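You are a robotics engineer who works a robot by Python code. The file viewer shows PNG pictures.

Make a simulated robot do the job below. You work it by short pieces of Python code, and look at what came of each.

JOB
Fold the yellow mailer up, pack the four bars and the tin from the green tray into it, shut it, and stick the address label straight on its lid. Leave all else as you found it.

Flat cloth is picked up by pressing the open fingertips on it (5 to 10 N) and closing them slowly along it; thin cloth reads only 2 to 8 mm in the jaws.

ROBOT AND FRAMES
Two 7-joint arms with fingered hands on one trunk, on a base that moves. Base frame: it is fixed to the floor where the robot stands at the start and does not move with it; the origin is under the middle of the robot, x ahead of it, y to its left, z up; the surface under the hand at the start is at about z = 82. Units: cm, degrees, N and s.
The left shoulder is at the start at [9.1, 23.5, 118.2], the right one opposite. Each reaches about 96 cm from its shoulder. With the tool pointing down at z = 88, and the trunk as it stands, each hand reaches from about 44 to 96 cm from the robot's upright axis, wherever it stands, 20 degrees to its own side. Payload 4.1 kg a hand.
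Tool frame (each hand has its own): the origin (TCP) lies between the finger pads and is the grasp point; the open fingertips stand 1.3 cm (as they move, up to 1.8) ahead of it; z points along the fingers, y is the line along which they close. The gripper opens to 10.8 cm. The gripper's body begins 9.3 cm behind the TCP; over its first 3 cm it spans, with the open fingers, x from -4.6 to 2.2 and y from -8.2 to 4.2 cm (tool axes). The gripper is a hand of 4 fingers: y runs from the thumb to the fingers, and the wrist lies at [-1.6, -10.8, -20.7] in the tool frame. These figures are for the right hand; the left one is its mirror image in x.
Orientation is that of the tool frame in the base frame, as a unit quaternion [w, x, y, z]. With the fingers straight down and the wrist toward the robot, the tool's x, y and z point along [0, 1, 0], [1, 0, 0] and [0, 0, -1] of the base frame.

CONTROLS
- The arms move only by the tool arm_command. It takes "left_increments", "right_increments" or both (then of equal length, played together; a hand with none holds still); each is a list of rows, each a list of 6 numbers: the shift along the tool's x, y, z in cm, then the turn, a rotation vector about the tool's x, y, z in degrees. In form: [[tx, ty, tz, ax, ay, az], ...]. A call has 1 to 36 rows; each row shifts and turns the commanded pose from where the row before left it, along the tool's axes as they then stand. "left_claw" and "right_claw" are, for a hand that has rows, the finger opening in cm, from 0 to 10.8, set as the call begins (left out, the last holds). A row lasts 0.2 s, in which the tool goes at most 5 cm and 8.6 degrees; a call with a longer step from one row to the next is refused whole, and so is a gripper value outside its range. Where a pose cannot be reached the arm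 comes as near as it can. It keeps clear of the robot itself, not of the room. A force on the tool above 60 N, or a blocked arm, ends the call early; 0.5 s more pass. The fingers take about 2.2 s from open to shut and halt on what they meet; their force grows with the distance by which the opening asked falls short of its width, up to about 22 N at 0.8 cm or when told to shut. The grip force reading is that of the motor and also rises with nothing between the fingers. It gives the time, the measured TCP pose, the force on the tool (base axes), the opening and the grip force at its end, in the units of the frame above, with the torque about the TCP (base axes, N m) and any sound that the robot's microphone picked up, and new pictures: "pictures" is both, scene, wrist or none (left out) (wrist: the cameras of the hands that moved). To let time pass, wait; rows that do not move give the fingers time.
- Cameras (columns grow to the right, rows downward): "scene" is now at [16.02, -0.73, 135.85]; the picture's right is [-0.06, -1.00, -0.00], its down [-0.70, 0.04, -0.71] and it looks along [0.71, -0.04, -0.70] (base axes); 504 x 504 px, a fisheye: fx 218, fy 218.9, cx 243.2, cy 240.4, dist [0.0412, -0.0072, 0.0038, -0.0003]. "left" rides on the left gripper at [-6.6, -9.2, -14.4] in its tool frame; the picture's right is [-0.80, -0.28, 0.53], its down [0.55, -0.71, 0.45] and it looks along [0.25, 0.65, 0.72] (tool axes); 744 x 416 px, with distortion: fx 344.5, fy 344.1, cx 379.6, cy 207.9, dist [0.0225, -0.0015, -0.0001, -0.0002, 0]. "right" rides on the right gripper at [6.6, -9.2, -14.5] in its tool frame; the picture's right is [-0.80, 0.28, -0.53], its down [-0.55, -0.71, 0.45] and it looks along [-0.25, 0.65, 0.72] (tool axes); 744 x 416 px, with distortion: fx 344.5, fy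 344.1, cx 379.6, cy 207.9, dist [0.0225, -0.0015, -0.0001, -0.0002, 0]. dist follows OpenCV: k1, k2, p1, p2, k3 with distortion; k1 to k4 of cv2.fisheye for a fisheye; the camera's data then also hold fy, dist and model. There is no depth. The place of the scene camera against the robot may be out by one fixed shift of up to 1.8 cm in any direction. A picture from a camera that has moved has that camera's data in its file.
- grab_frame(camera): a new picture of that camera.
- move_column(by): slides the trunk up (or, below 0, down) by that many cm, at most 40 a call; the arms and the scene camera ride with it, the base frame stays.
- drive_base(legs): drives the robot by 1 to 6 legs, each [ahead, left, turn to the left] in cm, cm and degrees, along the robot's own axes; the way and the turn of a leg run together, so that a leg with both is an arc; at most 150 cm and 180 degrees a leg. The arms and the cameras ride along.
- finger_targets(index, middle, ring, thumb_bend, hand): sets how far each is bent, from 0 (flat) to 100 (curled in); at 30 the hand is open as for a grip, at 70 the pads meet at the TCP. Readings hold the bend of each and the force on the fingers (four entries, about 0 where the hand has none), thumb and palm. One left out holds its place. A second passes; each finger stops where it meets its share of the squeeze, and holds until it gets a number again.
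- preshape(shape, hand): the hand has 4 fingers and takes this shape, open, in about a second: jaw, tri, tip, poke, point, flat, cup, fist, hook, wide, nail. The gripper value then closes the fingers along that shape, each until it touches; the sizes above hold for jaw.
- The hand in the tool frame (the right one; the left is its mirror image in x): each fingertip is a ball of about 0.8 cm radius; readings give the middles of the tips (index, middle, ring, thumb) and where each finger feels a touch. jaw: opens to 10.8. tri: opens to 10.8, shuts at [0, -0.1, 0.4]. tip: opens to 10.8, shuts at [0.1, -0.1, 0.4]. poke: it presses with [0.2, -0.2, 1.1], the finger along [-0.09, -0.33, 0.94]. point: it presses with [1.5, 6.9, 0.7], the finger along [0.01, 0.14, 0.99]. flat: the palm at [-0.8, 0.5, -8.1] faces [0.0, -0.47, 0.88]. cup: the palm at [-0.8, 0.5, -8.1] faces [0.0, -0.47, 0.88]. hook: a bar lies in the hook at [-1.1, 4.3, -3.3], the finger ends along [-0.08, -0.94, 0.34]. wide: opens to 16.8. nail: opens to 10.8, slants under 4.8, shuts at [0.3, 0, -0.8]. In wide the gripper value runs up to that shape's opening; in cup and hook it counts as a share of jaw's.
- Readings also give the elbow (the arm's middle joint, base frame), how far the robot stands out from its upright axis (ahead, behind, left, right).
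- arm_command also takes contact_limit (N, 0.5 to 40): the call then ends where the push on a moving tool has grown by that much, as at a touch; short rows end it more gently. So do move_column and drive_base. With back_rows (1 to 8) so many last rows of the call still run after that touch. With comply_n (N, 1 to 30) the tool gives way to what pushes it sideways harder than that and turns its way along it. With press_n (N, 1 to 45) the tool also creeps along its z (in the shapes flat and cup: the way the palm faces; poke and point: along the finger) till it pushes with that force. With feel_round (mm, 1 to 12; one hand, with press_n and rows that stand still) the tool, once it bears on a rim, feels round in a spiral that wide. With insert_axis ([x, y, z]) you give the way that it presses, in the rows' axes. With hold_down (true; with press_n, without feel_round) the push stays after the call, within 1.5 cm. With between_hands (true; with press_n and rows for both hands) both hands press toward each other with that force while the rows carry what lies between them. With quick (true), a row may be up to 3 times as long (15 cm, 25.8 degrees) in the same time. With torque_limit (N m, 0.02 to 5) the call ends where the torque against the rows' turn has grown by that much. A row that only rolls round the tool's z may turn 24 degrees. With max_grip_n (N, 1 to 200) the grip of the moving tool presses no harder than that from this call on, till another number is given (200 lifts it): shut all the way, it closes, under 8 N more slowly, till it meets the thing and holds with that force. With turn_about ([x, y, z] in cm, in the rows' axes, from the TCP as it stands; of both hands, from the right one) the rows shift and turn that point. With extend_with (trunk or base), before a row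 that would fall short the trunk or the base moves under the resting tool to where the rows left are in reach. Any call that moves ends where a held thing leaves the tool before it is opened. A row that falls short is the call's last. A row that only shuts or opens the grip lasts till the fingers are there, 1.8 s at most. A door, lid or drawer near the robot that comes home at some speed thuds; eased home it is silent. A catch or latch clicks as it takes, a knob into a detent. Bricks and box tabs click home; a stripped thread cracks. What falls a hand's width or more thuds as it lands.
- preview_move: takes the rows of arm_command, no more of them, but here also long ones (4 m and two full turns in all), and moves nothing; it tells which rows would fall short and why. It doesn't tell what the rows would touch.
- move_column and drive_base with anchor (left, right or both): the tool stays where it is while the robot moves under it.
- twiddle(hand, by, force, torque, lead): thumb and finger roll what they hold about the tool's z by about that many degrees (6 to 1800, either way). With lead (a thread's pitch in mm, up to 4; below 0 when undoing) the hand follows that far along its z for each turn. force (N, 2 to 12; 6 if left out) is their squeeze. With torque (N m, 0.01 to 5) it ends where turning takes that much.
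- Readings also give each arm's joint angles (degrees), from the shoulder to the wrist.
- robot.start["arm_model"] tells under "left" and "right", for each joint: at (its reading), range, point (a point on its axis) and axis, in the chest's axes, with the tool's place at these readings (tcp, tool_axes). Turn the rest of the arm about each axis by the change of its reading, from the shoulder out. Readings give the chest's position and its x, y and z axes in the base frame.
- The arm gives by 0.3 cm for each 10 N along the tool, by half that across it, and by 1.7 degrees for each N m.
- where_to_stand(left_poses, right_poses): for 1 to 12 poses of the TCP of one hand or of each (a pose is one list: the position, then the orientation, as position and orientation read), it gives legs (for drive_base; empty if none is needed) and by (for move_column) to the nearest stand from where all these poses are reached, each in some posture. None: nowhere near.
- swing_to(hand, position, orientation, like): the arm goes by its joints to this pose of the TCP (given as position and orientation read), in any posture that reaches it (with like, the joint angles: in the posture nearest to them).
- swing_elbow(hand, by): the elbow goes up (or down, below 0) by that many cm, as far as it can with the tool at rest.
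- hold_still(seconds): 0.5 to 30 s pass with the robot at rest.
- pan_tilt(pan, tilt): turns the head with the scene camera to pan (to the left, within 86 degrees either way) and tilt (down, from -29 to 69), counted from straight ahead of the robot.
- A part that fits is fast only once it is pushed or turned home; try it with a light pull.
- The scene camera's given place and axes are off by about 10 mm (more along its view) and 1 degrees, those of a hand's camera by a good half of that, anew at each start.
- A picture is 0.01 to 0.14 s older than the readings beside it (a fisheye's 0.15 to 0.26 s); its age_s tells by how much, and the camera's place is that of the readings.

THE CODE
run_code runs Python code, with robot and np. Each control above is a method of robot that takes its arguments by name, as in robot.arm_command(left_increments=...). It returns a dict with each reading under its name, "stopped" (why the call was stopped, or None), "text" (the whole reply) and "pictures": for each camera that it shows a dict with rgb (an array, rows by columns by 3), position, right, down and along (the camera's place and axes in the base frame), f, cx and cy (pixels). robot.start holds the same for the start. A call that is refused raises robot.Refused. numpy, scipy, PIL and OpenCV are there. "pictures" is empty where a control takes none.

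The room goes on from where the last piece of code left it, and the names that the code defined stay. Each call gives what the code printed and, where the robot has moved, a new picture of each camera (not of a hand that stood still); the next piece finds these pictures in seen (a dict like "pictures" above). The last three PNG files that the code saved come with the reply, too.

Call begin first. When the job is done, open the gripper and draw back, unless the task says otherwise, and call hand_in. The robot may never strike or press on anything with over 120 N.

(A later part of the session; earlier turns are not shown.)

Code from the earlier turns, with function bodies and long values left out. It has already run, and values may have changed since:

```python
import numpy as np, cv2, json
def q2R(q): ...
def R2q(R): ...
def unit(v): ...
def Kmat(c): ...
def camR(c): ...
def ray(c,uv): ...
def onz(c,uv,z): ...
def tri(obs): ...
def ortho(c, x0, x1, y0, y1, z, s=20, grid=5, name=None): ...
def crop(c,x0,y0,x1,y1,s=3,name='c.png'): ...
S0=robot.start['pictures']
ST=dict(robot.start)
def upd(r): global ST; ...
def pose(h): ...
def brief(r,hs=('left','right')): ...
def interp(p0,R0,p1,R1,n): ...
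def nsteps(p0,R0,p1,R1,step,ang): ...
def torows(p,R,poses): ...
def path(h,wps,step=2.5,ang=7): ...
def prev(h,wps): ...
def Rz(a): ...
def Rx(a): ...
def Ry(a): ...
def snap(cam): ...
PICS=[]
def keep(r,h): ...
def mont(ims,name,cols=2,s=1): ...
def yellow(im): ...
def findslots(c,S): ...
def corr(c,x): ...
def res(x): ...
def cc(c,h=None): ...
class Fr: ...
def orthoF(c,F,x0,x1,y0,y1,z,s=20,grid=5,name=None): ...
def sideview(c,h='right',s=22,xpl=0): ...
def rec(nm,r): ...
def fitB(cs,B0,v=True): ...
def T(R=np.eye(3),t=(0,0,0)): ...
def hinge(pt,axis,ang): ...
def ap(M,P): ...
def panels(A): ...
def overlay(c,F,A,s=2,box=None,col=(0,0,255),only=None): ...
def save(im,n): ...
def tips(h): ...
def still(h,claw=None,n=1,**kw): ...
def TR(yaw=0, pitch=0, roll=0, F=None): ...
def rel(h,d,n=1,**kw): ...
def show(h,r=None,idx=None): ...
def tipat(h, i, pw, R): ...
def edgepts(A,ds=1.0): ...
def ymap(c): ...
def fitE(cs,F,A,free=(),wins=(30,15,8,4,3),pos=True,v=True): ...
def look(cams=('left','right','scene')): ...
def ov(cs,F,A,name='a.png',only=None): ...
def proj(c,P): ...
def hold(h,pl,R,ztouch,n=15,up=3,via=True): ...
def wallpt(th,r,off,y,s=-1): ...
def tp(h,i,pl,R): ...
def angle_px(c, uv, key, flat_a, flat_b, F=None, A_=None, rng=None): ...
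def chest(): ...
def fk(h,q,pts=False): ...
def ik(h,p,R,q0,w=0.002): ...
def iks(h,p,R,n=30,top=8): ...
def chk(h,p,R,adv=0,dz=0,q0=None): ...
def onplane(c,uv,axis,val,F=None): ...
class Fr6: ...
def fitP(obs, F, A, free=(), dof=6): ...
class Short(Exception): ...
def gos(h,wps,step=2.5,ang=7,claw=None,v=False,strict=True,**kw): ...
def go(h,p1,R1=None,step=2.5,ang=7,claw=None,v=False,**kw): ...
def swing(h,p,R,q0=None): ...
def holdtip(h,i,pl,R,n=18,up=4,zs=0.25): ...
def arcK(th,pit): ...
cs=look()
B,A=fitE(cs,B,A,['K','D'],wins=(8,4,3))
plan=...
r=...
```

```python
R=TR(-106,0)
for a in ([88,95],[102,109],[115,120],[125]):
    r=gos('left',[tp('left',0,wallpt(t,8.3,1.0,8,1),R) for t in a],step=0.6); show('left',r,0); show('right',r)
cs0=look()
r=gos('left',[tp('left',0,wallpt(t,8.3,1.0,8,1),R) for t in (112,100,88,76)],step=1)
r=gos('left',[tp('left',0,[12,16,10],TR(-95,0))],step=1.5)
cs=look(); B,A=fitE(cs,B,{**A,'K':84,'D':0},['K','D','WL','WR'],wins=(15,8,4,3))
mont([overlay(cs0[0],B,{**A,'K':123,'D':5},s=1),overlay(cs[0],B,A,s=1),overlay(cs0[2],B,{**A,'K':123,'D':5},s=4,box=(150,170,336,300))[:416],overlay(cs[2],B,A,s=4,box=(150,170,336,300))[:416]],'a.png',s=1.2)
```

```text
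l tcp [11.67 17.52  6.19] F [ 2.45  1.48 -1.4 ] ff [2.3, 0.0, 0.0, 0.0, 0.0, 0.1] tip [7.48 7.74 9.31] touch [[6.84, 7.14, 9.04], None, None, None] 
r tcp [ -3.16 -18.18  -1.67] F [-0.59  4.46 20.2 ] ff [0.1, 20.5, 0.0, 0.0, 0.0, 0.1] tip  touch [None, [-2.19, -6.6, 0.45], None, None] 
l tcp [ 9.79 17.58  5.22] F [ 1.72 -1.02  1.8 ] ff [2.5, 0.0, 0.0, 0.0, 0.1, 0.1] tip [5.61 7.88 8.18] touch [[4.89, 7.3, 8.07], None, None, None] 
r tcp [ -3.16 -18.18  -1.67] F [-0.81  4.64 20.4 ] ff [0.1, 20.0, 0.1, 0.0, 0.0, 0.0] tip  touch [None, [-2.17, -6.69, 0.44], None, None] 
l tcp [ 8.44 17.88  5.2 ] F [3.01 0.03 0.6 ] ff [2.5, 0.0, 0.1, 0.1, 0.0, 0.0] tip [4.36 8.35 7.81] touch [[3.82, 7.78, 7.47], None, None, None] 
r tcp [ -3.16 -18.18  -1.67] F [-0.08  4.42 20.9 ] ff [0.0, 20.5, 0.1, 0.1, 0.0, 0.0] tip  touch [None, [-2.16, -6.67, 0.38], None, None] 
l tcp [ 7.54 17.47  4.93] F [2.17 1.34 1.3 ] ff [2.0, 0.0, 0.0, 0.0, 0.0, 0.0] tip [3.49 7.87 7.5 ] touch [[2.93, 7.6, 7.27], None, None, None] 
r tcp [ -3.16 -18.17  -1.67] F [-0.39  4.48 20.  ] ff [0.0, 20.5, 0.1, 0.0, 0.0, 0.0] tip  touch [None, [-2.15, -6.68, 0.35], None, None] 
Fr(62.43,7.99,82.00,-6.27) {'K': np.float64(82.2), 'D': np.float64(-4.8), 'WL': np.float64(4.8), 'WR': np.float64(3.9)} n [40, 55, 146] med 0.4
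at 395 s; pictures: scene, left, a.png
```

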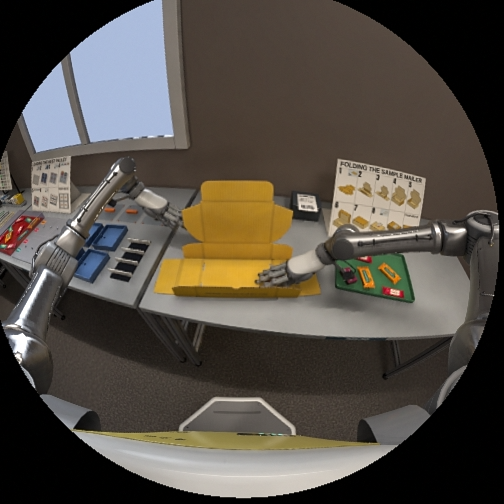

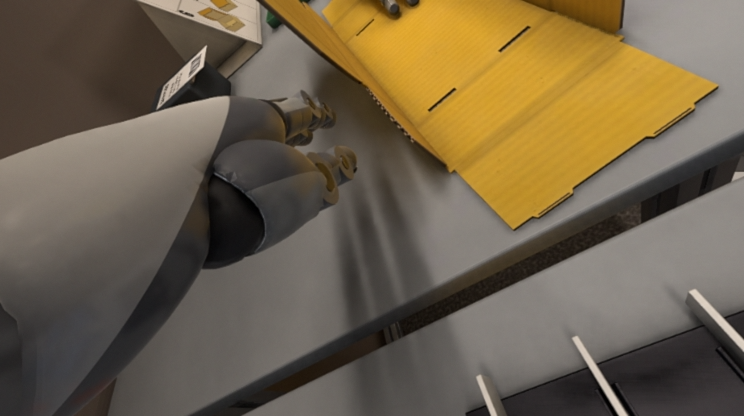

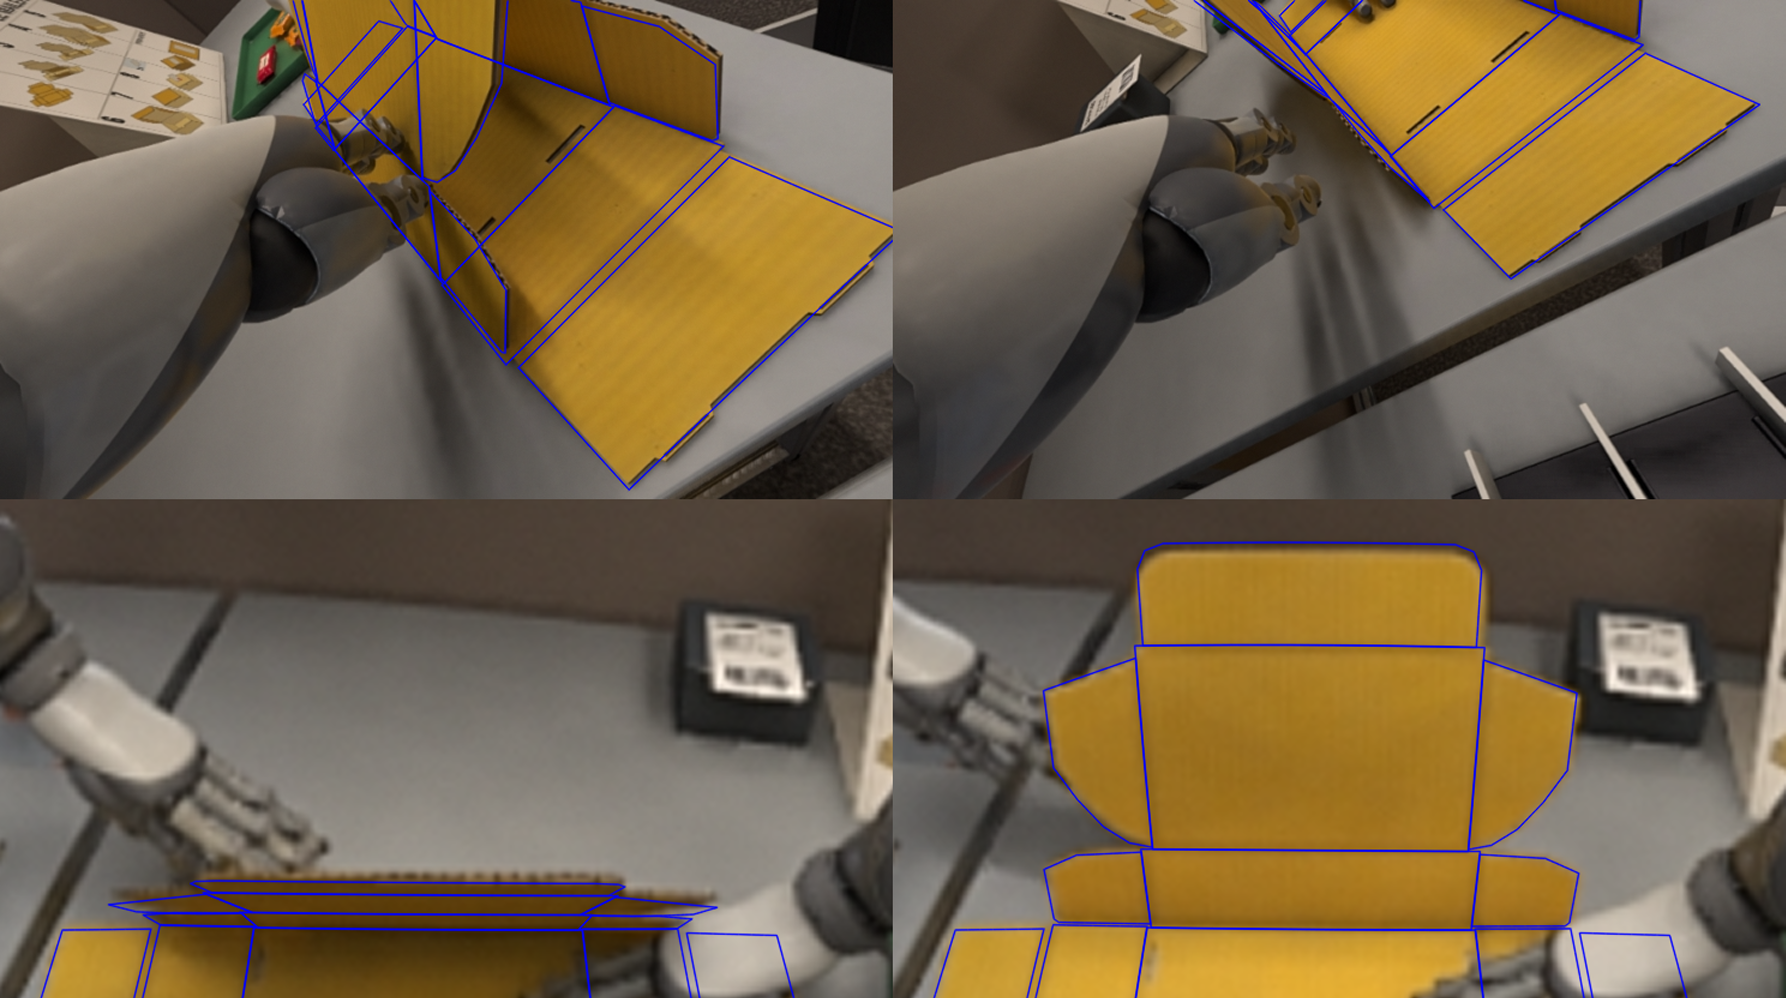

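```python
R=TR(-106,0)
r=gos('left',[tp('left',0,wallpt(74,8.3,1.0,8,1),R)],step=1.5)
r=gos('left',[tp('left',0,wallpt(t,8.3,1.0,8,1),R) for t in (88,100,110,120,127,133)],step=0.7); show('left',r,0); show('right',r)
cs0=look()
r=gos('left',[tp('left',0,wallpt(t,8.3,1.0,8,1),R) for t in (120,108,96,80)],step=1)
r=gos('left',[tp('left',0,[11,21,9],TR(-75,0))],step=1.5)
cs=look(); B,A=fitE(cs,B,{**A,'K':87,'D':0,'WL':0,'WR':0},['K','D','F'],wins=(10,6,4,3))
mont([overlay(cs0[0],B,{**A,'K':130,'D':3},s=1),overlay(cs[0],B,A,s=1)],'a.png',s=1.2)
```

```text
l tcp [ 6.47 17.65  4.4 ] F [ 3.54 -0.21  1.7 ] ff [2.8, 0.1, 0.0, 0.0, 0.0, 0.1] tip [2.66 8.   7.18] touch [[1.94, 7.65, 7.01], None, None, None] 
r tcp [ -3.1  -17.94  -1.68] F [-0.88  4.33 19.8 ] ff [0.1, 20.3, 0.0, 0.1, 0.0, 0.3] tip  touch [None, [-2.07, -6.51, 0.4], None, None] 
Fr(62.38,7.99,82.00,-6.09) {'K': np.float64(92.1), 'D': np.float64(-1.4), 'F': np.float64(86.0)} n [36, 57, 150] med 0.41
at 405 s; pictures: scene, left, a.png
```

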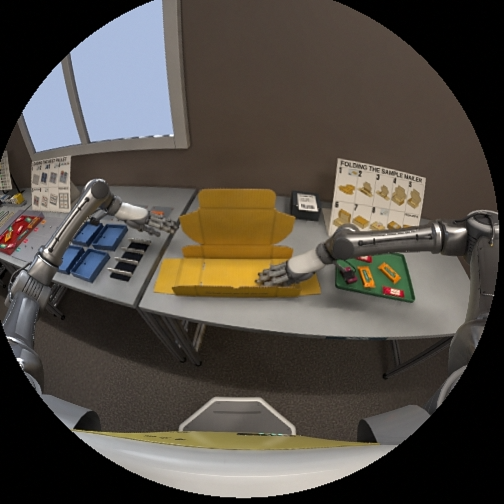

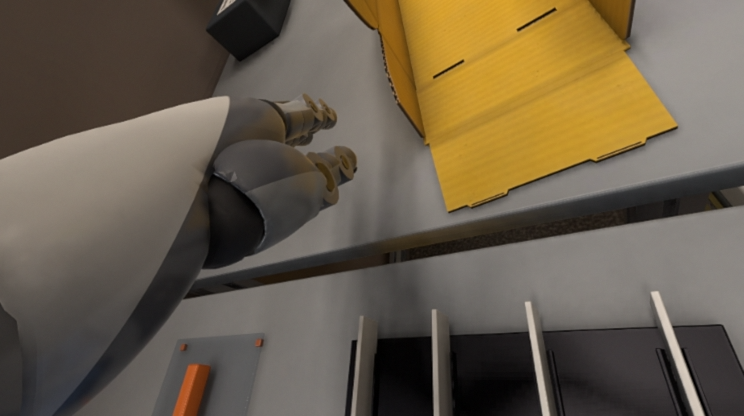

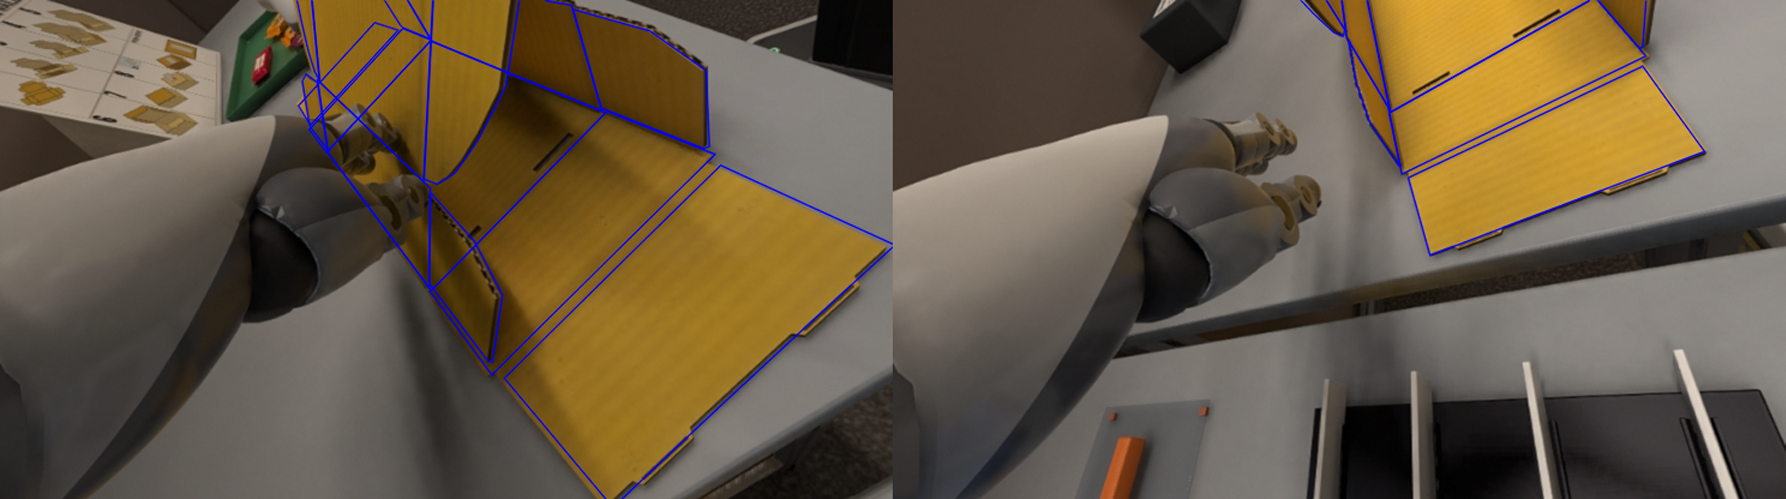

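```python
CURL=[(3.6,-3.3),(0,-3.6),(-0.5,-5.2)]
CURLR=[(3.3,-3.7),(-0.2,-4.2),(-0.8,-6.0)]
HS={
'jaw10':dict(i=[(4.5,-3.7),(5.3,-0.9),(6.1,0.4)],m=[(6.7,-4.4),(6.8,-1.3),(6.2,0.4)],r=[(6.5,-4.7),(6.7,-1.7),(6.2,0)],t=[(-4.6,-5.5),(-5.3,-2),(-6.1,0.2)],x=(0.9,-1,-2.8,-0.7)),
'jaw5':dict(i=[(4.6,-3.7),(4.1,-0.9),(3.3,0.45)],m=[(5.3,-3.7),(4.3,-1),(3.2,0.4)],r=[(5.2,-4.1),(4.3,-1.4),(3.2,0)],t=[(-4.6,-5.5),(-4.4,-1.8),(-3.3,0.3)],x=(0.9,-1,-2.8,-0.2)),
'jaw0':dict(i=[(2,-3.7),(1,-1),(0.5,0.45)],m=[(3.4,-3.3),(1.8,-1),(0.3,0.35)],r=[(3.3,-3.7),(1.8,-1.3),(0.4,0.1)],t=[(-3.2,-5.3),(-1.7,-1.8),(-0.5,0.2)],x=(0.8,-1,-2.8,0.2)),
'poke':dict(i=[(2,-3.7),(0.9,-1),(0,0.35)],m=CURL,r=CURLR,t=[(-4.6,-5.5),(-2.3,-2.8),(-0.3,-4.3)],x=(0.3,-1,-2.8,0.6)),
'point':dict(i=[(5.7,-4.4),(6.6,-1.6),(6.8,0)],m=CURL,r=CURLR,t=[(-2,-5.4),(1.3,-3.2),(3.7,-3.1)],x=(1.5,-1,-2.8,1.0)),
'flat':dict(i=[(7.2,-5.8),(9.2,-3.9),(10.4,-2.7)],m=[(7.7,-5.5),(10,-3.4),(11.5,-2)],r=[(7.2,-5.8),(9.3,-3.8),(10.6,-2.55)],t=[(0.6,-6.7),(3,-4.1),(5.3,-3)],x=(1.3,-1.1,-3.5,1.3)),
'nthumb':dict(i=CURL,m=CURL,r=CURLR,t=[(-4.4,-5.4),(-4.5,-1.7),(-2.6,-0.9)],x=(0.6,-1,-2.8,0)),
'wide':dict(i=[(7.6,-6),(9.1,-3.5),(9.1,-1.9)],m=[(8.3,-6.7),(9.3,-3.7),(9.1,-1.9)],r=[(8.1,-7),(9.3,-4),(9.2,-2.2)],t=[(-5.3,-5.5),(-7.3,-2.7),(-9,-1.6)],x=(1,-1,-2.8,-1)),
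'wide14':dict(i=[(6.8,-5),(7.8,-2.3),(7.7,-0.6)],m=[(7.8,-5.6),(8.3,-2.5),(7.8,-0.6)],r=[(7.7,-5.9),(8.2,-2.9),(7.8,-1)],t=[(-4.8,-5.5),(-6.7,-2.6),(-7.7,-0.6)],x=(0.8,-1,-2.8,-0.85)),
}
def handsph(h,sh):
    S=HS[sh]; out=[]
    def link(a,b,ra,rb,nm):
        a=np.array(a,float);b=np.array(b,float);n=max(2,int(np.linalg.norm(b-a)/0.8)+1)
        for t in np.linspace(0,1,n): out.append((*(a+(b-a)*t),ra+(rb-ra)*t,nm))
    for k,x0,x1 in zip('imr',(1.2,-1,-3.1),S['x']):
        P=[(x0,3.3,-9.1)]+[(x0+(x1-x0)*f,*p) for f,p in zip((.5,.8,1),S[k])]
        link(P[0],P[1],1.05,.9,k+'1');link(P[1],P[2],.9,.85,k+'2');link(P[2],P[3],.85,.8,k+'3')
    x1=S['x'][3];P=[(0.5,-3,-10.3)]+[(0.5+(x1-0.5)*f,*p) for f,p in zip((.4,.8,1),S['t'])]
    link(P[0],P[1],1.6,1.3,'t1');link(P[1],P[2],1.1,.9,'t2');link(P[2],P[3],.9,.8,'t3')
    for x in(1,-1.3,-3.6): link((x,2.5,-9.6),(x*0.7-0.4,-5.5,-13.3),1.4,1.8,'palm')
    link((-1.6,-6.5,-14.8),(-1.6,-9,-18.2),3.2,3.8,'ring');out.append((-1.6,-10.8,-20.7,5.8,'wrist'));link((6.6,-9.8,-15.2),(2,-9.5,-17),2.2,1.5,'cam')
    X=np.array([o[:4] for o in out]); 
    if h=='left': X[:,0]*=-1
    return X,[o[4] for o in out]
def ptpoly(X,Q):
    n=unit(np.cross(Q[1]-Q[0],Q[-1]-Q[0])); d=(X-Q[0])@n; Y=X-np.outer(d,n)
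    e=np.full(len(X),1e9); wn=np.zeros(len(X))
    for a,b in zip(Q,np.roll(Q,-1,0)):
        t=np.clip((X-a)@(b-a)/((b-a)@(b-a)),0,1); e=np.minimum(e,np.linalg.norm(X-a-np.outer(t,b-a),axis=1))
        u=a-Y;v=b-Y;wn+=np.arctan2(np.cross(u,v)@n,(u*v).sum(1))
    return np.where(np.abs(wn)>3,np.abs(d),e)
def clear(h,sh,p,R,A_,F=None,thr=1.0,other=None):
    F=F or B; X,nm=handsph(h,sh); W=F.l(X[:,:3]@R.T+p); o=[]
    for k,Q in panels(A_)[0].items():
        d=ptpoly(W,Q)-X[:,3]-0.1
        if d.min()<thr:
            parts={}
            for j in np.argsort(d):
                if d[j]<thr and nm[j] not in parts and len(parts)<3: parts[nm[j]]=d[j]
            o.append(k+':'+','.join('%s %.1f'%x for x in parts.items()))
    d=W[:,2]-X[:,3]
    if d.min()<thr: o.append('table:%s %.1f'%(nm[d.argmin()],d.min()))
    if other:
        h2='left' if h=='right' else 'right'; X2,nm2=handsph(h2,other[0]); p2,R2=other[1:] if len(other)>1 else pose(h2)
        W2=F.l(X2[:,:3]@R2.T+p2); D=np.linalg.norm(W[:,None]-W2[None],axis=2)-X[:,3:4]-X2[:,3][None]; i,j=np.unravel_index(D.argmin(),D.shape)
        if D.min()<4: o.append('hands:%s-%s %.1f'%(nm[i],nm2[j],D.min()))
    return ' | '.join(o)
def tips_of(h,sh,i):
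    S=HS[sh]; k='imrt'[i]; return np.array([S['x'][i]*(-1 if h=='left' else 1),*S[k][2]])
def tps(h,sh,i,pl,R): return (B.w(pl)-R@tips_of(h,sh,i),R)
def earpt(e,sx,sy,r=5.4,off=1.05,z=4.3):
    t=np.radians(e); return np.array([sx*(7.45-r*np.sin(t)+off*np.cos(t)),sy*(11.3+r*np.cos(t)+off*np.sin(t)),z])
for e,yw in[(-8,-90),(20,-90),(45,-80),(70,-65),(90,-55),(110,-45),(130,-40)]:
    P=tps('left','point',0,earpt(e,1,1),TR(yw,0)); print(e,clear('left','point',*P,{**A,'eKL':max(e,0)},other=('flat',)),chk('left',*P)[:50])
for e,yw in[(-8,-45),(20,-50),(45,-60),(70,-75),(90,-85),(110,-95),(130,-100)]:
    P=tps('left','point',0,earpt(e,-1,1),TR(yw,0)); print(e,clear('left','point',*P,{**A,'eKL':92,'eFL':max(e,0)},other=('flat',)),chk('left',*P)[:50])
```

```text
-8  e=0.0 m=29 q=[ 48  43 -29  86  90 -86 -53] elbow=[
20 eKL:i3 0.3,i2 0.4 e=0.0 m=30 q=[ 44  46 -29  93  91 -85 -50] elbow=[
45 eKL:i3 0.3,i2 0.4 e=0.0 m=35 q=[ 37  49 -27 105  85 -80 -35] elbow=[
70 eKL:i3 0.2,i2 0.4 e=0.0 m=25 q=[ 30  47 -24 119  71 -78 -13] elbow=[
90 eKL:i3 0.1,i2 0.3 e=0.0 m=19 q=[ 26  42 -23 125  58 -82   0] elbow=[
110 eKL:i3 0.1,i2 0.2 e=0.0 m=15 q=[ 24  35 -24 129  45 -89  11] elbow=[
130 eKL:i3 0.1,i2 0.2 e=0.0 m=14 q=[ 25  33 -28 130  39 -90  18] elbow=[
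-8 eFL:i2 0.5,i3 0.5 e=1.1 m=0 q=[   9   13    0  144   42 -115  -10] e
20 eFL:i2 -0.1,i3 -0.1 e=0.0 m=3 q=[ 11  44 -14 141  55 -87   4] elbow=[2
45 eFL:i3 -0.0,i2 0.0 e=0.0 m=10 q=[ 18  49 -18 134  65 -81  -5] elbow=[
70 eFL:i3 0.1,i2 0.2 e=0.0 m=20 q=[ 28  51 -24 124  78 -78 -20] elbow=[
90 eFL:i3 0.1,i2 0.3 e=0.0 m=27 q=[ 34  49 -28 117  84 -80 -30] elbow=[
110 eFL:i3 0.2,i2 0.4 e=0.0 m=31 q=[ 39  46 -31 111  89 -84 -39] elbow=[
130 eFL:i3 0.3,i2 0.6 | eKL:r1 0.6,r2 0.6 e=0.0 m=30 q=[ 41  44 -33 110  90 -85 -42] elbow=[
at 405 s; pictures: none, as the robot has not moved
```

```python
r=go('left',pose('left')[0]+[0,0,4])
r=upd(robot.preshape(shape='point',hand='left')); still('left',n=4); print(ST['left_fingertips'])
YK=lambda e:np.interp(e,[-8,20,45,70,90,110,130],[-90,-90,-80,-65,-55,-45,-40])
def eK(e,h='left'):
    sy=1 if h=='left' else -1; return tps(h,'point',0,earpt(e,1,sy),TR(sy*YK(e),0))
r=gos('left',[tps('left','point',0,[10,22,5],TR(-90)),eK(-12)],step=1.5)
for a in([5,20,35,50],[65,80,95],[108,120,131]):
    r=gos('left',[eK(e) for e in a],step=0.7,ang=4); show('left',r,0)
cs0=look()
r=gos('left',[eK(e) for e in(115,98,82)]+[tps('left','point',0,[0,19,9],TR(-60))],step=1.2,ang=6)
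cs=look(); A['eKL']=88
mont([overlay(cs0[0],B,{**A,'eKL':128},s=1),overlay(cs[0],B,A,s=1)],'a.png',s=1.2)
```

```text
[[-1.54, 6.84, -0.01], [1.12, -0.7, -6.06], [2.73, -1.05, -6.73], [-1.18, 3.45, -2.9]]
l tcp [ 3.98 22.44  4.48] F [0.71 1.79 0.1 ] ff [1.6, 0.1, 0.0, 0.0, 0.0, 0.0] tip [ 3.99 15.39  4.59] touch [[3.5, 14.63, 4.82], None, None, None] 
l tcp [-1.08 18.26  4.29] F [0.07 0.31 0.4 ] ff [0.8, 0.0, 0.0, 0.0, 0.0, 0.0] tip [ 1.85 11.92  4.3 ] touch [[1.72, 11.07, 4.58], None, None, None] 
l tcp [-1.38 13.99  4.13] F [-0.27  0.67 -0.1 ] ff [0.7, 0.0, 0.0, 0.0, 0.1, 0.1] tip [2.91 8.48 4.17] touch [[3.32, 7.85, 4.1], None, None, None]
at 422 s; pictures: scene, left, a.png
```

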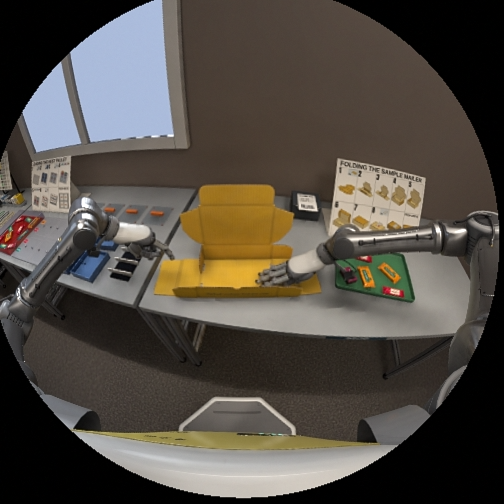

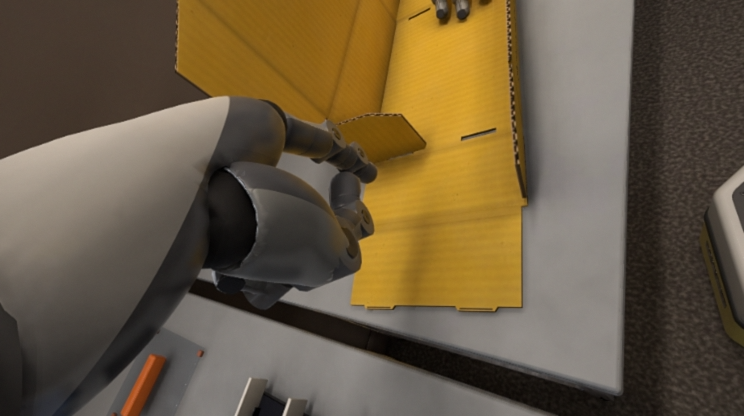

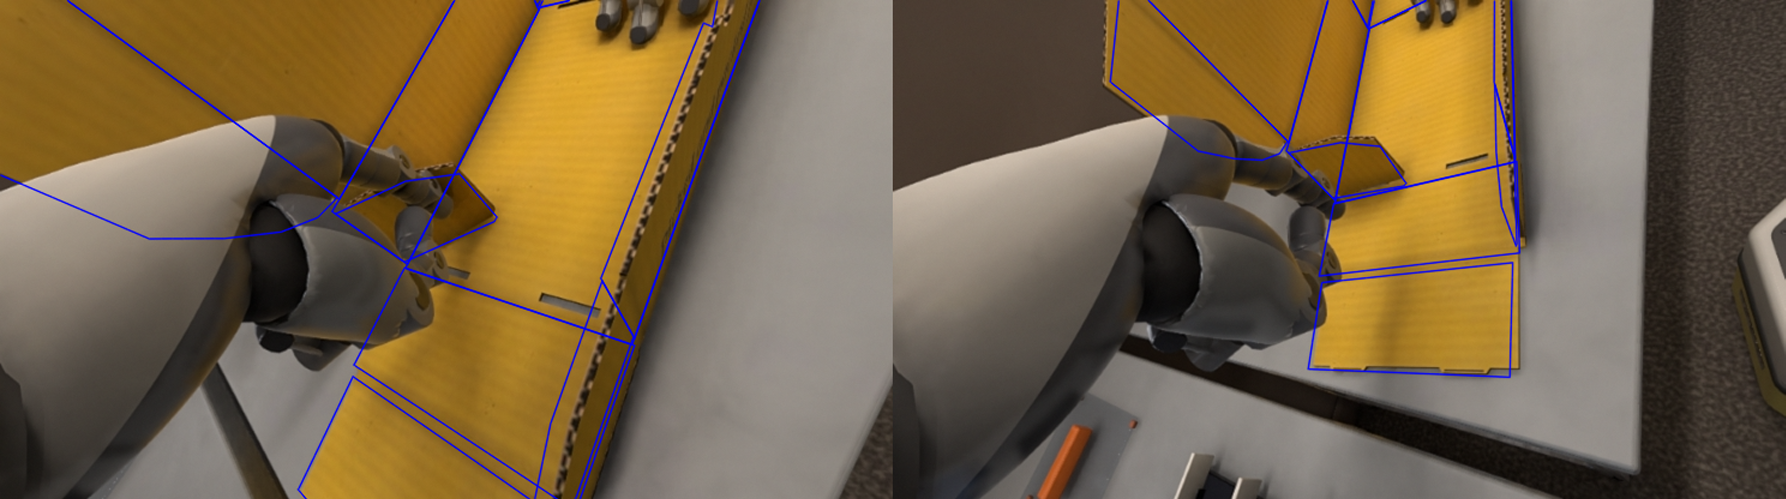

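```python
B,A=fitE(cs,B,A,['K','D','F'],wins=(12,6,4,3))
YF=lambda e:np.interp(e,[-8,20,45,70,90,110,130],[-72,-72,-75,-80,-85,-95,-100])
def eF(e,h='left'):
    sy=1 if h=='left' else -1; return tps(h,'point',0,earpt(e,-1,sy),TR(sy*YF(e),0))
for e in(-12,20): print(clear('left','point',*eF(e),{**A,'eFL':max(e,0)}),chk('left',*eF(e)))
r=gos('left',[tps('left','point',0,[-4,21,9],TR(-72)),tps('left','point',0,[-9.5,20,9],TR(-72)),eF(-13)],step=1.5)
for a in([5,20,35,50],[65,80,95],[108,120,131]):
    r=gos('left',[eF(e) for e in a],step=0.7,ang=4); show('left',r,0)
cs0=look()
r=gos('left',[eF(e) for e in(115,98,82)]+[tps('left','point',0,[0,19,11],TR(-60))],step=1.2,ang=6)
cs=look(); A['eFL']=88; B,A=fitE(cs,B,A,['K','D'],wins=(12,6,4,3))
mont([overlay(cs0[0],B,{**A,'eFL':128},s=1),overlay(cs[0],B,A,s=1)],'a.png',s=1.2)
```

```text
Fr(62.34,7.71,82.00,-4.97) {'K': np.float64(88.3), 'D': np.float64(-2.5), 'F': np.float64(83.6)} n [44, 47, 151] med 0.39
eFL:i2 0.6,i3 0.6 e=0.0 m=6 q=[ 16  59 -21 138  75 -73 -12] elbow=[31 67 98] wrist=[ 53  43 107]
eFL:i2 -0.4,i3 -0.4 e=0.0 m=12 q=[ 20  58 -22 132  77 -74 -15] elbow=[33 67 98] wrist=[ 56  43 107]
l tcp [-4.31 22.62  4.39] F [-1.09  1.01  0.2 ] ff [1.2, 0.0, 0.0, 0.0, 0.0, 0.0] tip [-4.2  15.95  4.35] touch [[-3.51, 15.28, 4.66], None, None, None] 
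l tcp [-0.6  18.83  4.34] F [0.76 0.47 1.  ] ff [0.6, 0.1, 0.0, 0.0, 0.1, 0.0] tip [-1.62 12.11  4.32] touch [[-1.49, 11.26, 4.54], None, None, None] 
l tcp [ 0.02 15.01  4.12] F [0.52 0.95 0.  ] ff [0.9, 0.0, 0.0, 0.1, 0.1, 0.1] tip [-2.59  8.52  4.1 ] touch [[-3.2, 8.08, 4.05], None, None, None] 
Fr(62.33,7.84,82.00,-4.89) {'K': np.float64(87.8), 'D': np.float64(-2.1)} n [33, 43, 142] med 0.42
at 435 s; pictures: scene, left, a.png
```

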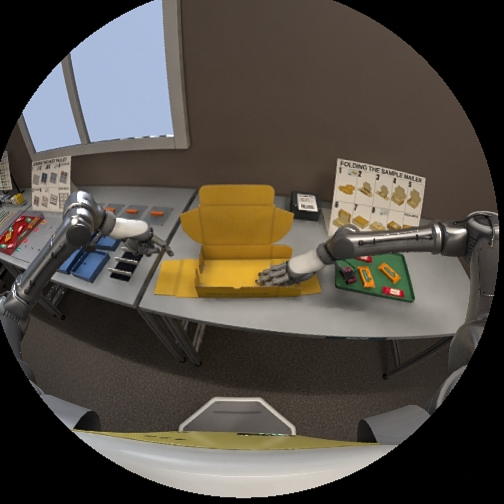

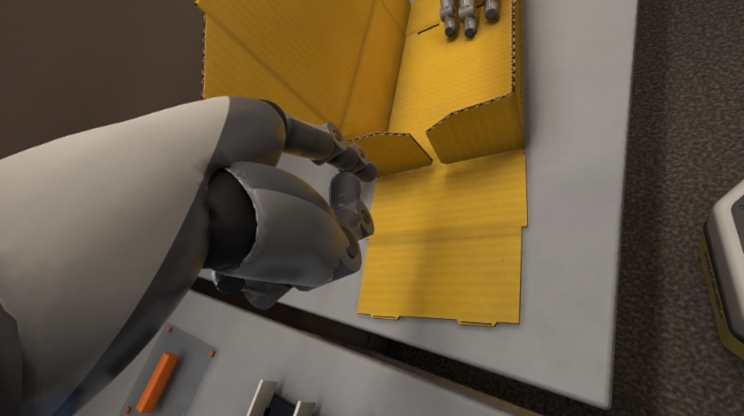

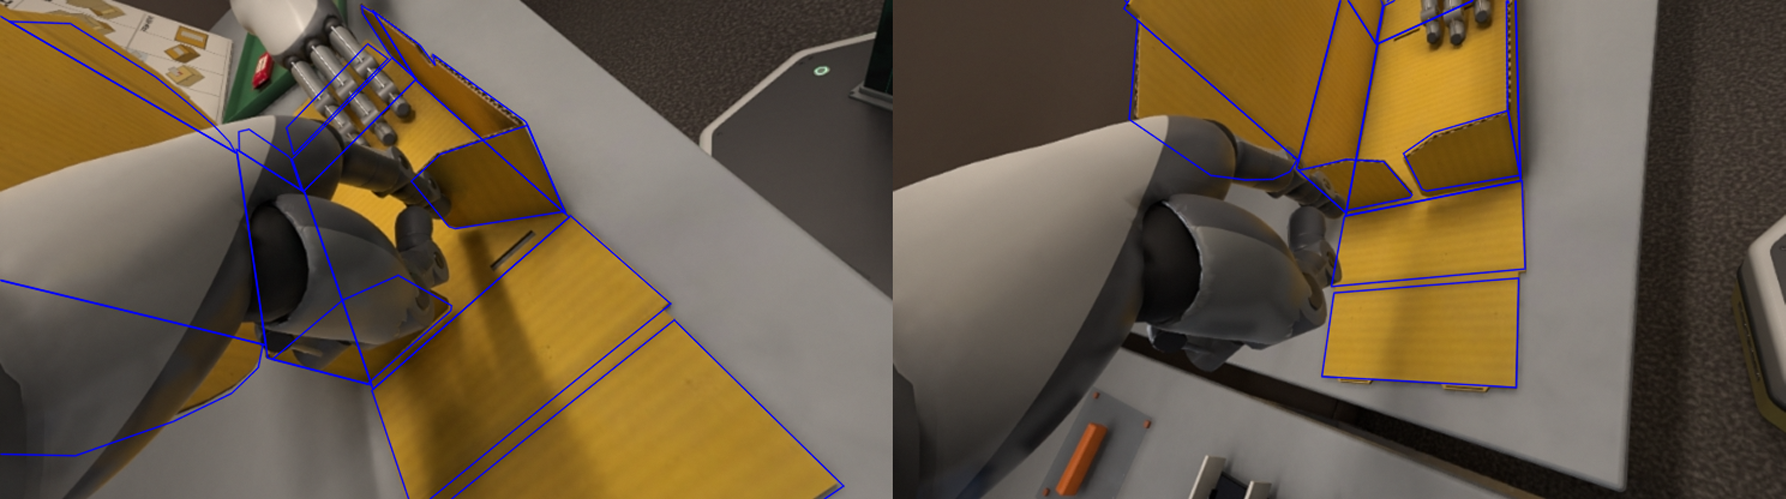

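```python
r=gos('left',[tps('left','point',0,[-3,14,14],TR(-50))],step=2)
cs=look(); B,A=fitE(cs,B,A,['K','D','F'],wins=(8,4,3))
save(overlay(cs[0],B,A,s=4,box=(330,0,744,300)),'a.png')
```

```text
Fr(62.29,7.71,82.00,-4.82) {'K': np.float64(88.7), 'D': np.float64(-3.6), 'F': np.float64(86.3)} n [60, 40, 144] med 0.45
at 436 s; pictures: scene, left, a.png
```

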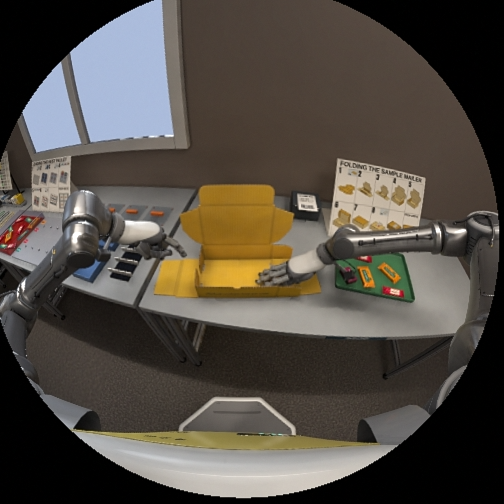

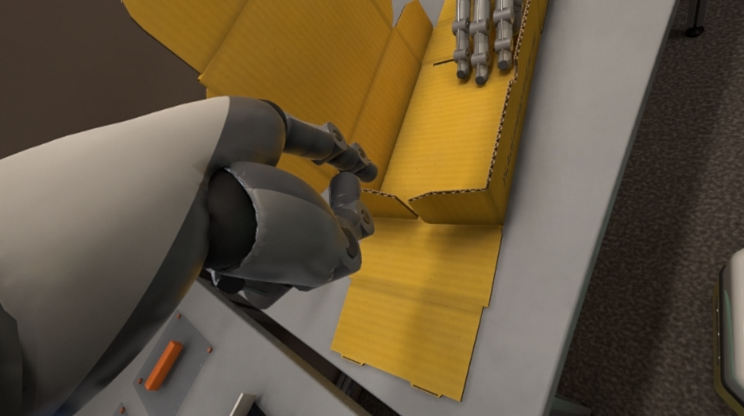

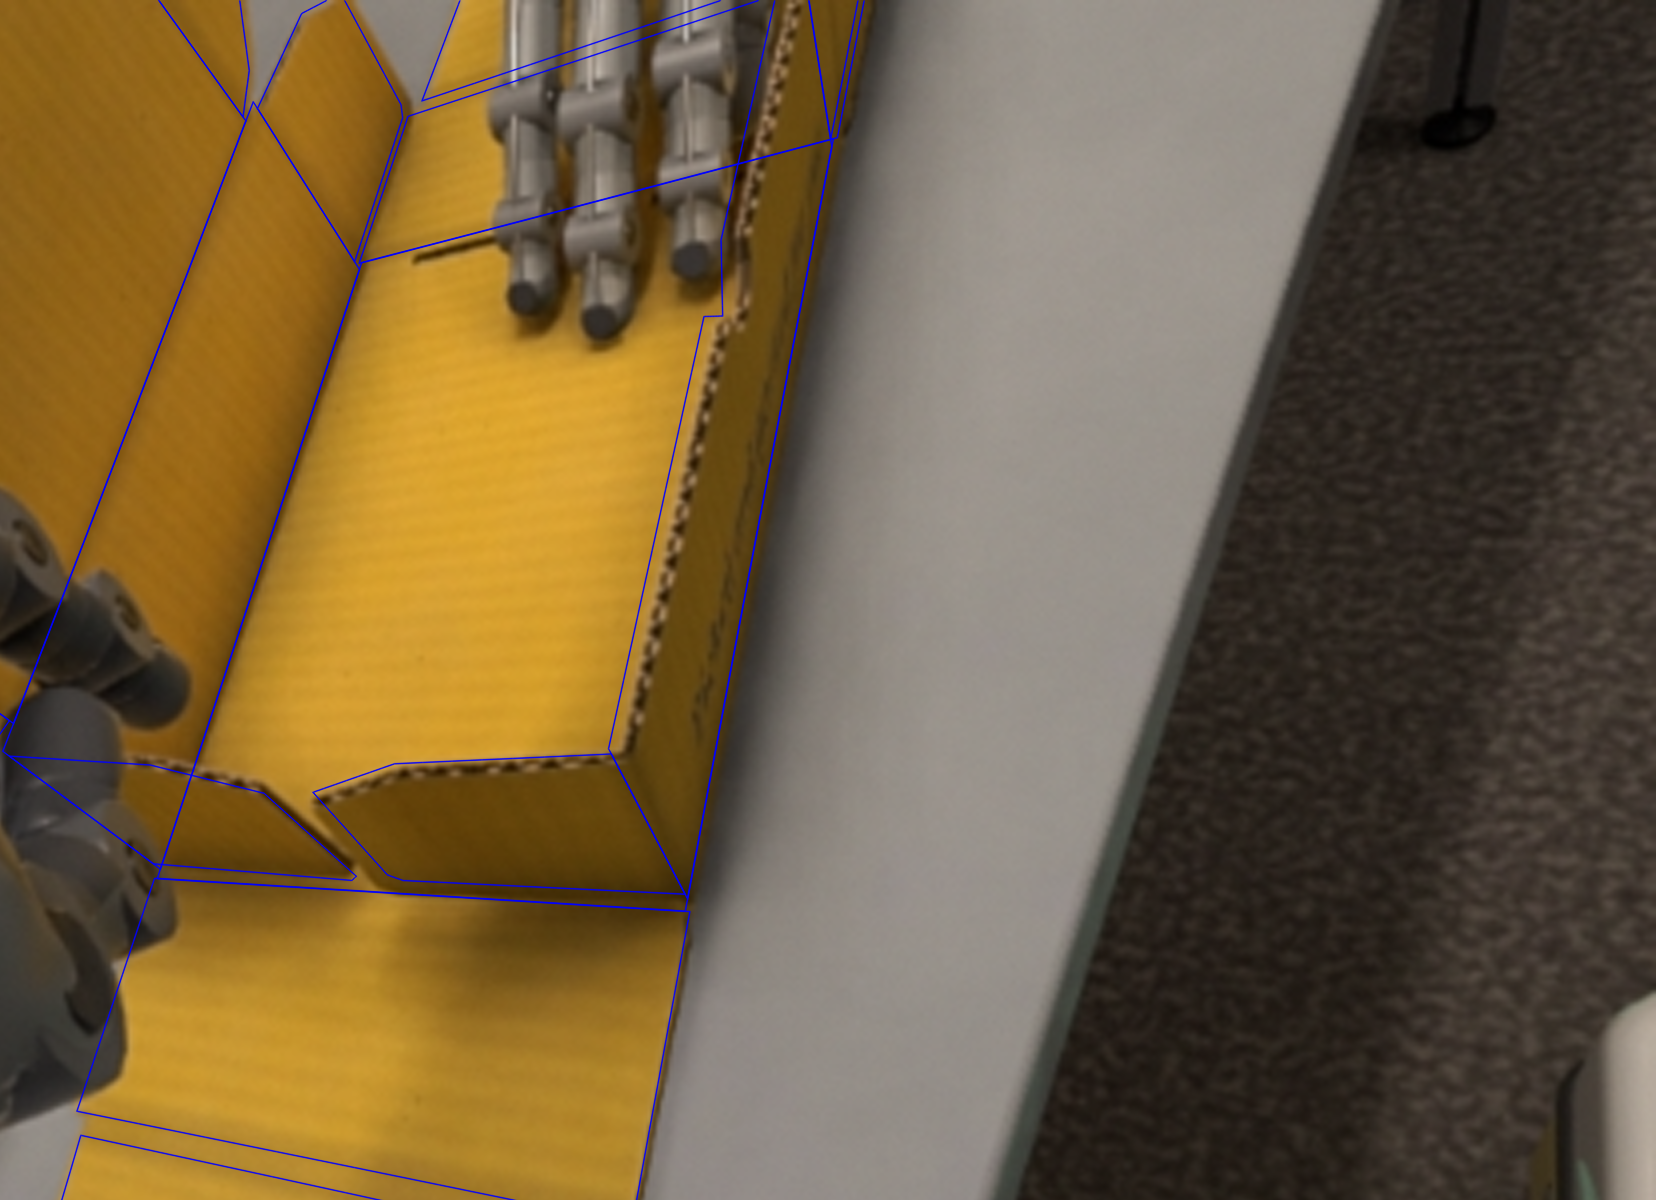

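```python
A['F']=85
g0=cc(S0['right'],'right'); g1=cc(PICS[0],'right'); gs=cc(S0['scene'],'scene')
print('guide TL',tri([(g0,(487,1)),(g1,(567,86)),(gs,(309,149.5))]))
print('guide BL',tri([(g0,(325,172)),(g1,(334,344)),(gs,(299.5,226))]))
r=upd(robot.preshape(shape='jaw',hand='left'))
R=TR(-80,0)
r=go('left',B.w([-0.5,4,13]),R,claw=5)
r=go('right',pose('right')[0]+[0,0,9])
r=go('right',B.w([-2,-29,12]),TR(85,0))
print(clear('left','jaw5',B.w([-0.5,2,1.5]),R,A))
hold('left',(-0.5,2),R,1.5,16,via=False)
r=upd(robot.preshape(shape='point',hand='right')); still('right',n=4)
cs=look(); B,A=fitE(cs,B,A,['K','D'],wins=(12,6,4,3))
for e in(-12,45,90,131): print(clear('right','point',*eK(e,'right'),{**A,'eKR':max(e,0)},other=('jaw5',)),chk('right',*eK(e,'right')))
for e in(-12,45,90,131): print(clear('right','point',*eF(e,'right'),{**A,'eKR':88,'eFR':max(e,0)},other=('jaw5',)),chk('right',*eF(e,'right')))
```

```text
guide TL (array([ 91.9 , -33.05, 108.56]), [array([-0.7, -0.6]), array([ 0.2, -1.9]), array([0.5, 0.3])])
guide BL (array([ 77.47, -29.24,  82.75]), [array([-0.6,  0.4]), array([ 1.3, -0.1]), array([-0.2, -0.1])])
floor:i3 -0.1,m3 -0.1,t3 0.1 | table:i3 0.2
l tcp [-0.57  1.9   1.52] F [-0.61  1.25 16.6 ] ff [7.5, 2.9, 0.0, 0.0, 7.2, 0.1] tip  touch [[-1.3, -1.56, 0.19], [1.1, -0.84, 0.18], None, [-1.19, 5.54, 0.18]] 
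Fr(62.22,6.28,82.00,-3.91) {'K': np.float64(88.5), 'D': np.float64(-2.8)} n [35, 94, 124] med 0.54
 e=0.0 m=35 q=[ 75  57 -81  78 129 -60 -70] elbow=[ 41 -36 118] wrist=[ 73 -28 107]
eKR:i3 0.1,i2 0.2 e=0.0 m=42 q=[ 77  68 -88 101 122 -43 -52] elbow=[ 36 -41 121] wrist=[ 64 -28 107]
eKR:i3 0.1,i2 0.3 e=0.0 m=19 q=[ 58  73 -74 125  69 -39  12] elbow=[ 30 -44 115] wrist=[ 55 -22 107]
eKR:i3 0.2,i2 0.4 e=0.0 m=14 q=[ 45  63 -60 130  47 -57  38] elbow=[ 31 -42 107] wrist=[ 52 -15 107]
eFR:i2 0.7,i3 0.7 e=0.0 m=10 q=[ 68  87 -90 134  90 -29 -19] elbow=[ 24 -47 123] wrist=[ 48 -27 107]
eFR:i2 -0.1,i3 -0.1 e=0.0 m=21 q=[ 76  80 -93 123 105 -31 -32] elbow=[ 29 -45 123] wrist=[ 54 -27 107]
eFR:i3 0.1,i2 0.3 e=0.0 m=30 q=[ 78  71 -91 114 116 -38 -46] elbow=[ 35 -42 122] wrist=[ 60 -24 107]
eFR:i3 0.4,i2 0.6 | eKR:r1 0.5,r2 0.5 e=0.0 m=38 q=[ 78  62 -87 106 122 -49 -60] elbow=[ 39 -39 120] wrist=[ 64 -19 107]
at 451 s; pictures: scene, right, left
```

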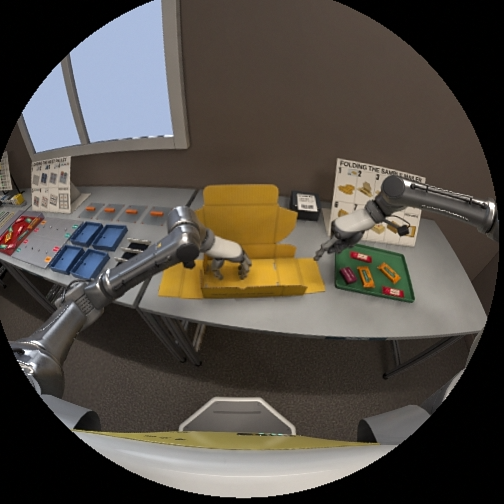

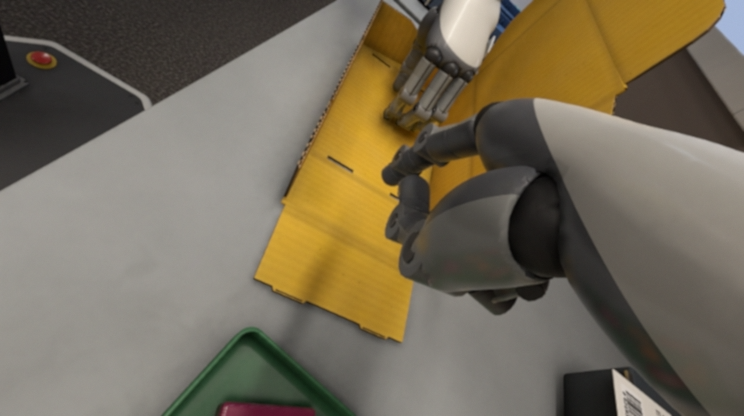

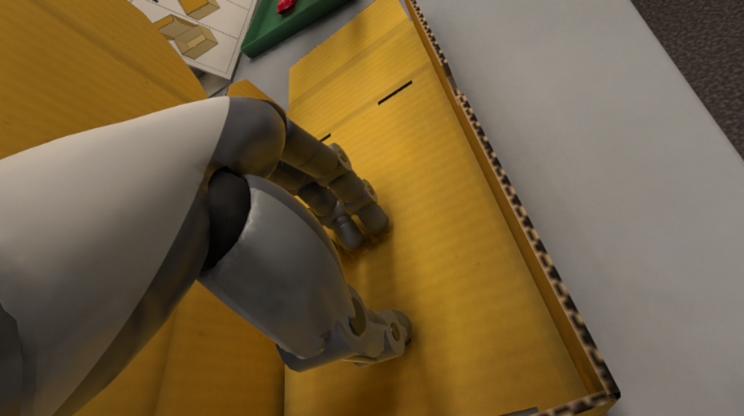

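```python
h='right'
r=gos(h,[tps(h,'point',0,[4,-23,10],TR(85)),tps(h,'point',0,[10,-22,5],TR(88)),eK(-12,h)],step=1.5)
for a in([5,20,35,50],[65,80,95],[108,120,132]):
    r=gos(h,[eK(e,h) for e in a],step=0.7,ang=4); show(h,r,0)
r=gos(h,[eK(e,h) for e in(115,98,82)]+[tps(h,'point',0,[0,-19,9],TR(70))],step=1.2,ang=6)
cs=look(); A['eKR']=88; B,A=fitE(cs,B,A,['K','D'],wins=(12,6,4,3)); c0=cs[1]
r=gos(h,[tps(h,'point',0,[-9.5,-20,9],TR(75)),eF(-13,h)],step=1.5)
for a in([5,20,35,50],[65,80,95],[108,120,132]):
    r=gos(h,[eF(e,h) for e in a],step=0.7,ang=4); show(h,r,0)
r=gos(h,[eF(e,h) for e in(115,98,82)]+[tps(h,'point',0,[0,-19,11],TR(65))],step=1.2,ang=6)
cs=look(); A['eFR']=88; B,A=fitE(cs,B,A,['K','D'],wins=(12,6,4,3))
mont([overlay(cs[0],B,A,s=1),overlay(cs[1],B,A,s=1)],'a.png',s=1.2)
```

```text
r tcp [  3.81 -22.68   4.03] F [ 0.87 -1.04  0.9 ] ff [1.0, 0.0, 0.0, 0.0, 0.0, 0.0] tip [  3.77 -15.7    4.06] touch [[3.53, -15.06, 4.33], None, None, None] 
r tcp [ -0.94 -18.15   4.36] F [-0.26 -0.62  0.3 ] ff [0.7, 0.0, 0.0, 0.0, 0.0, 0.0] tip [  1.94 -11.81   4.33] touch [[1.86, -10.93, 4.7], None, None, None] 
r tcp [ -1.57 -14.02   4.48] F [-1.34 -0.89 -0.2 ] ff [0.9, 0.0, 0.0, 0.1, 0.0, 0.1] tip [ 2.68 -8.62  4.49] touch [[2.86, -7.83, 4.0], None, None, None] 
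Fr(62.23,6.19,82.00,-4.12) {'K': np.float64(89.3), 'D': np.float64(-5.2)} n [25, 36, 126] med 0.45
r tcp [ -4.14 -22.44   4.28] F [-1.46 -0.61  0.1 ] ff [0.7, 0.0, 0.1, 0.1, 0.0, 0.1] tip [ -3.96 -15.45   4.31] touch [[-3.36, -14.8, 4.79], None, None, None] 
r tcp [ -0.95 -18.55   4.21] F [-0.5  -0.04  0.3 ] ff [0.6, 0.1, 0.0, 0.1, 0.1, 0.1] tip [ -2.23 -11.68   4.25] touch [[-2.08, -10.92, 4.34], None, None, None] 
r tcp [  0.12 -15.03   4.35] F [-0.09 -1.51 -0.1 ] ff [0.9, 0.1, 0.0, 0.0, 0.0, 0.0] tip [-2.35 -8.69  4.35] touch [[-3.09, -8.1, 4.67], None, None, None] 
Fr(62.15,6.20,82.00,-4.04) {'K': np.float64(89.2), 'D': np.float64(-4.8)} n [10, 40, 118] med 0.48
at 479 s; pictures: scene, right, a.png
```

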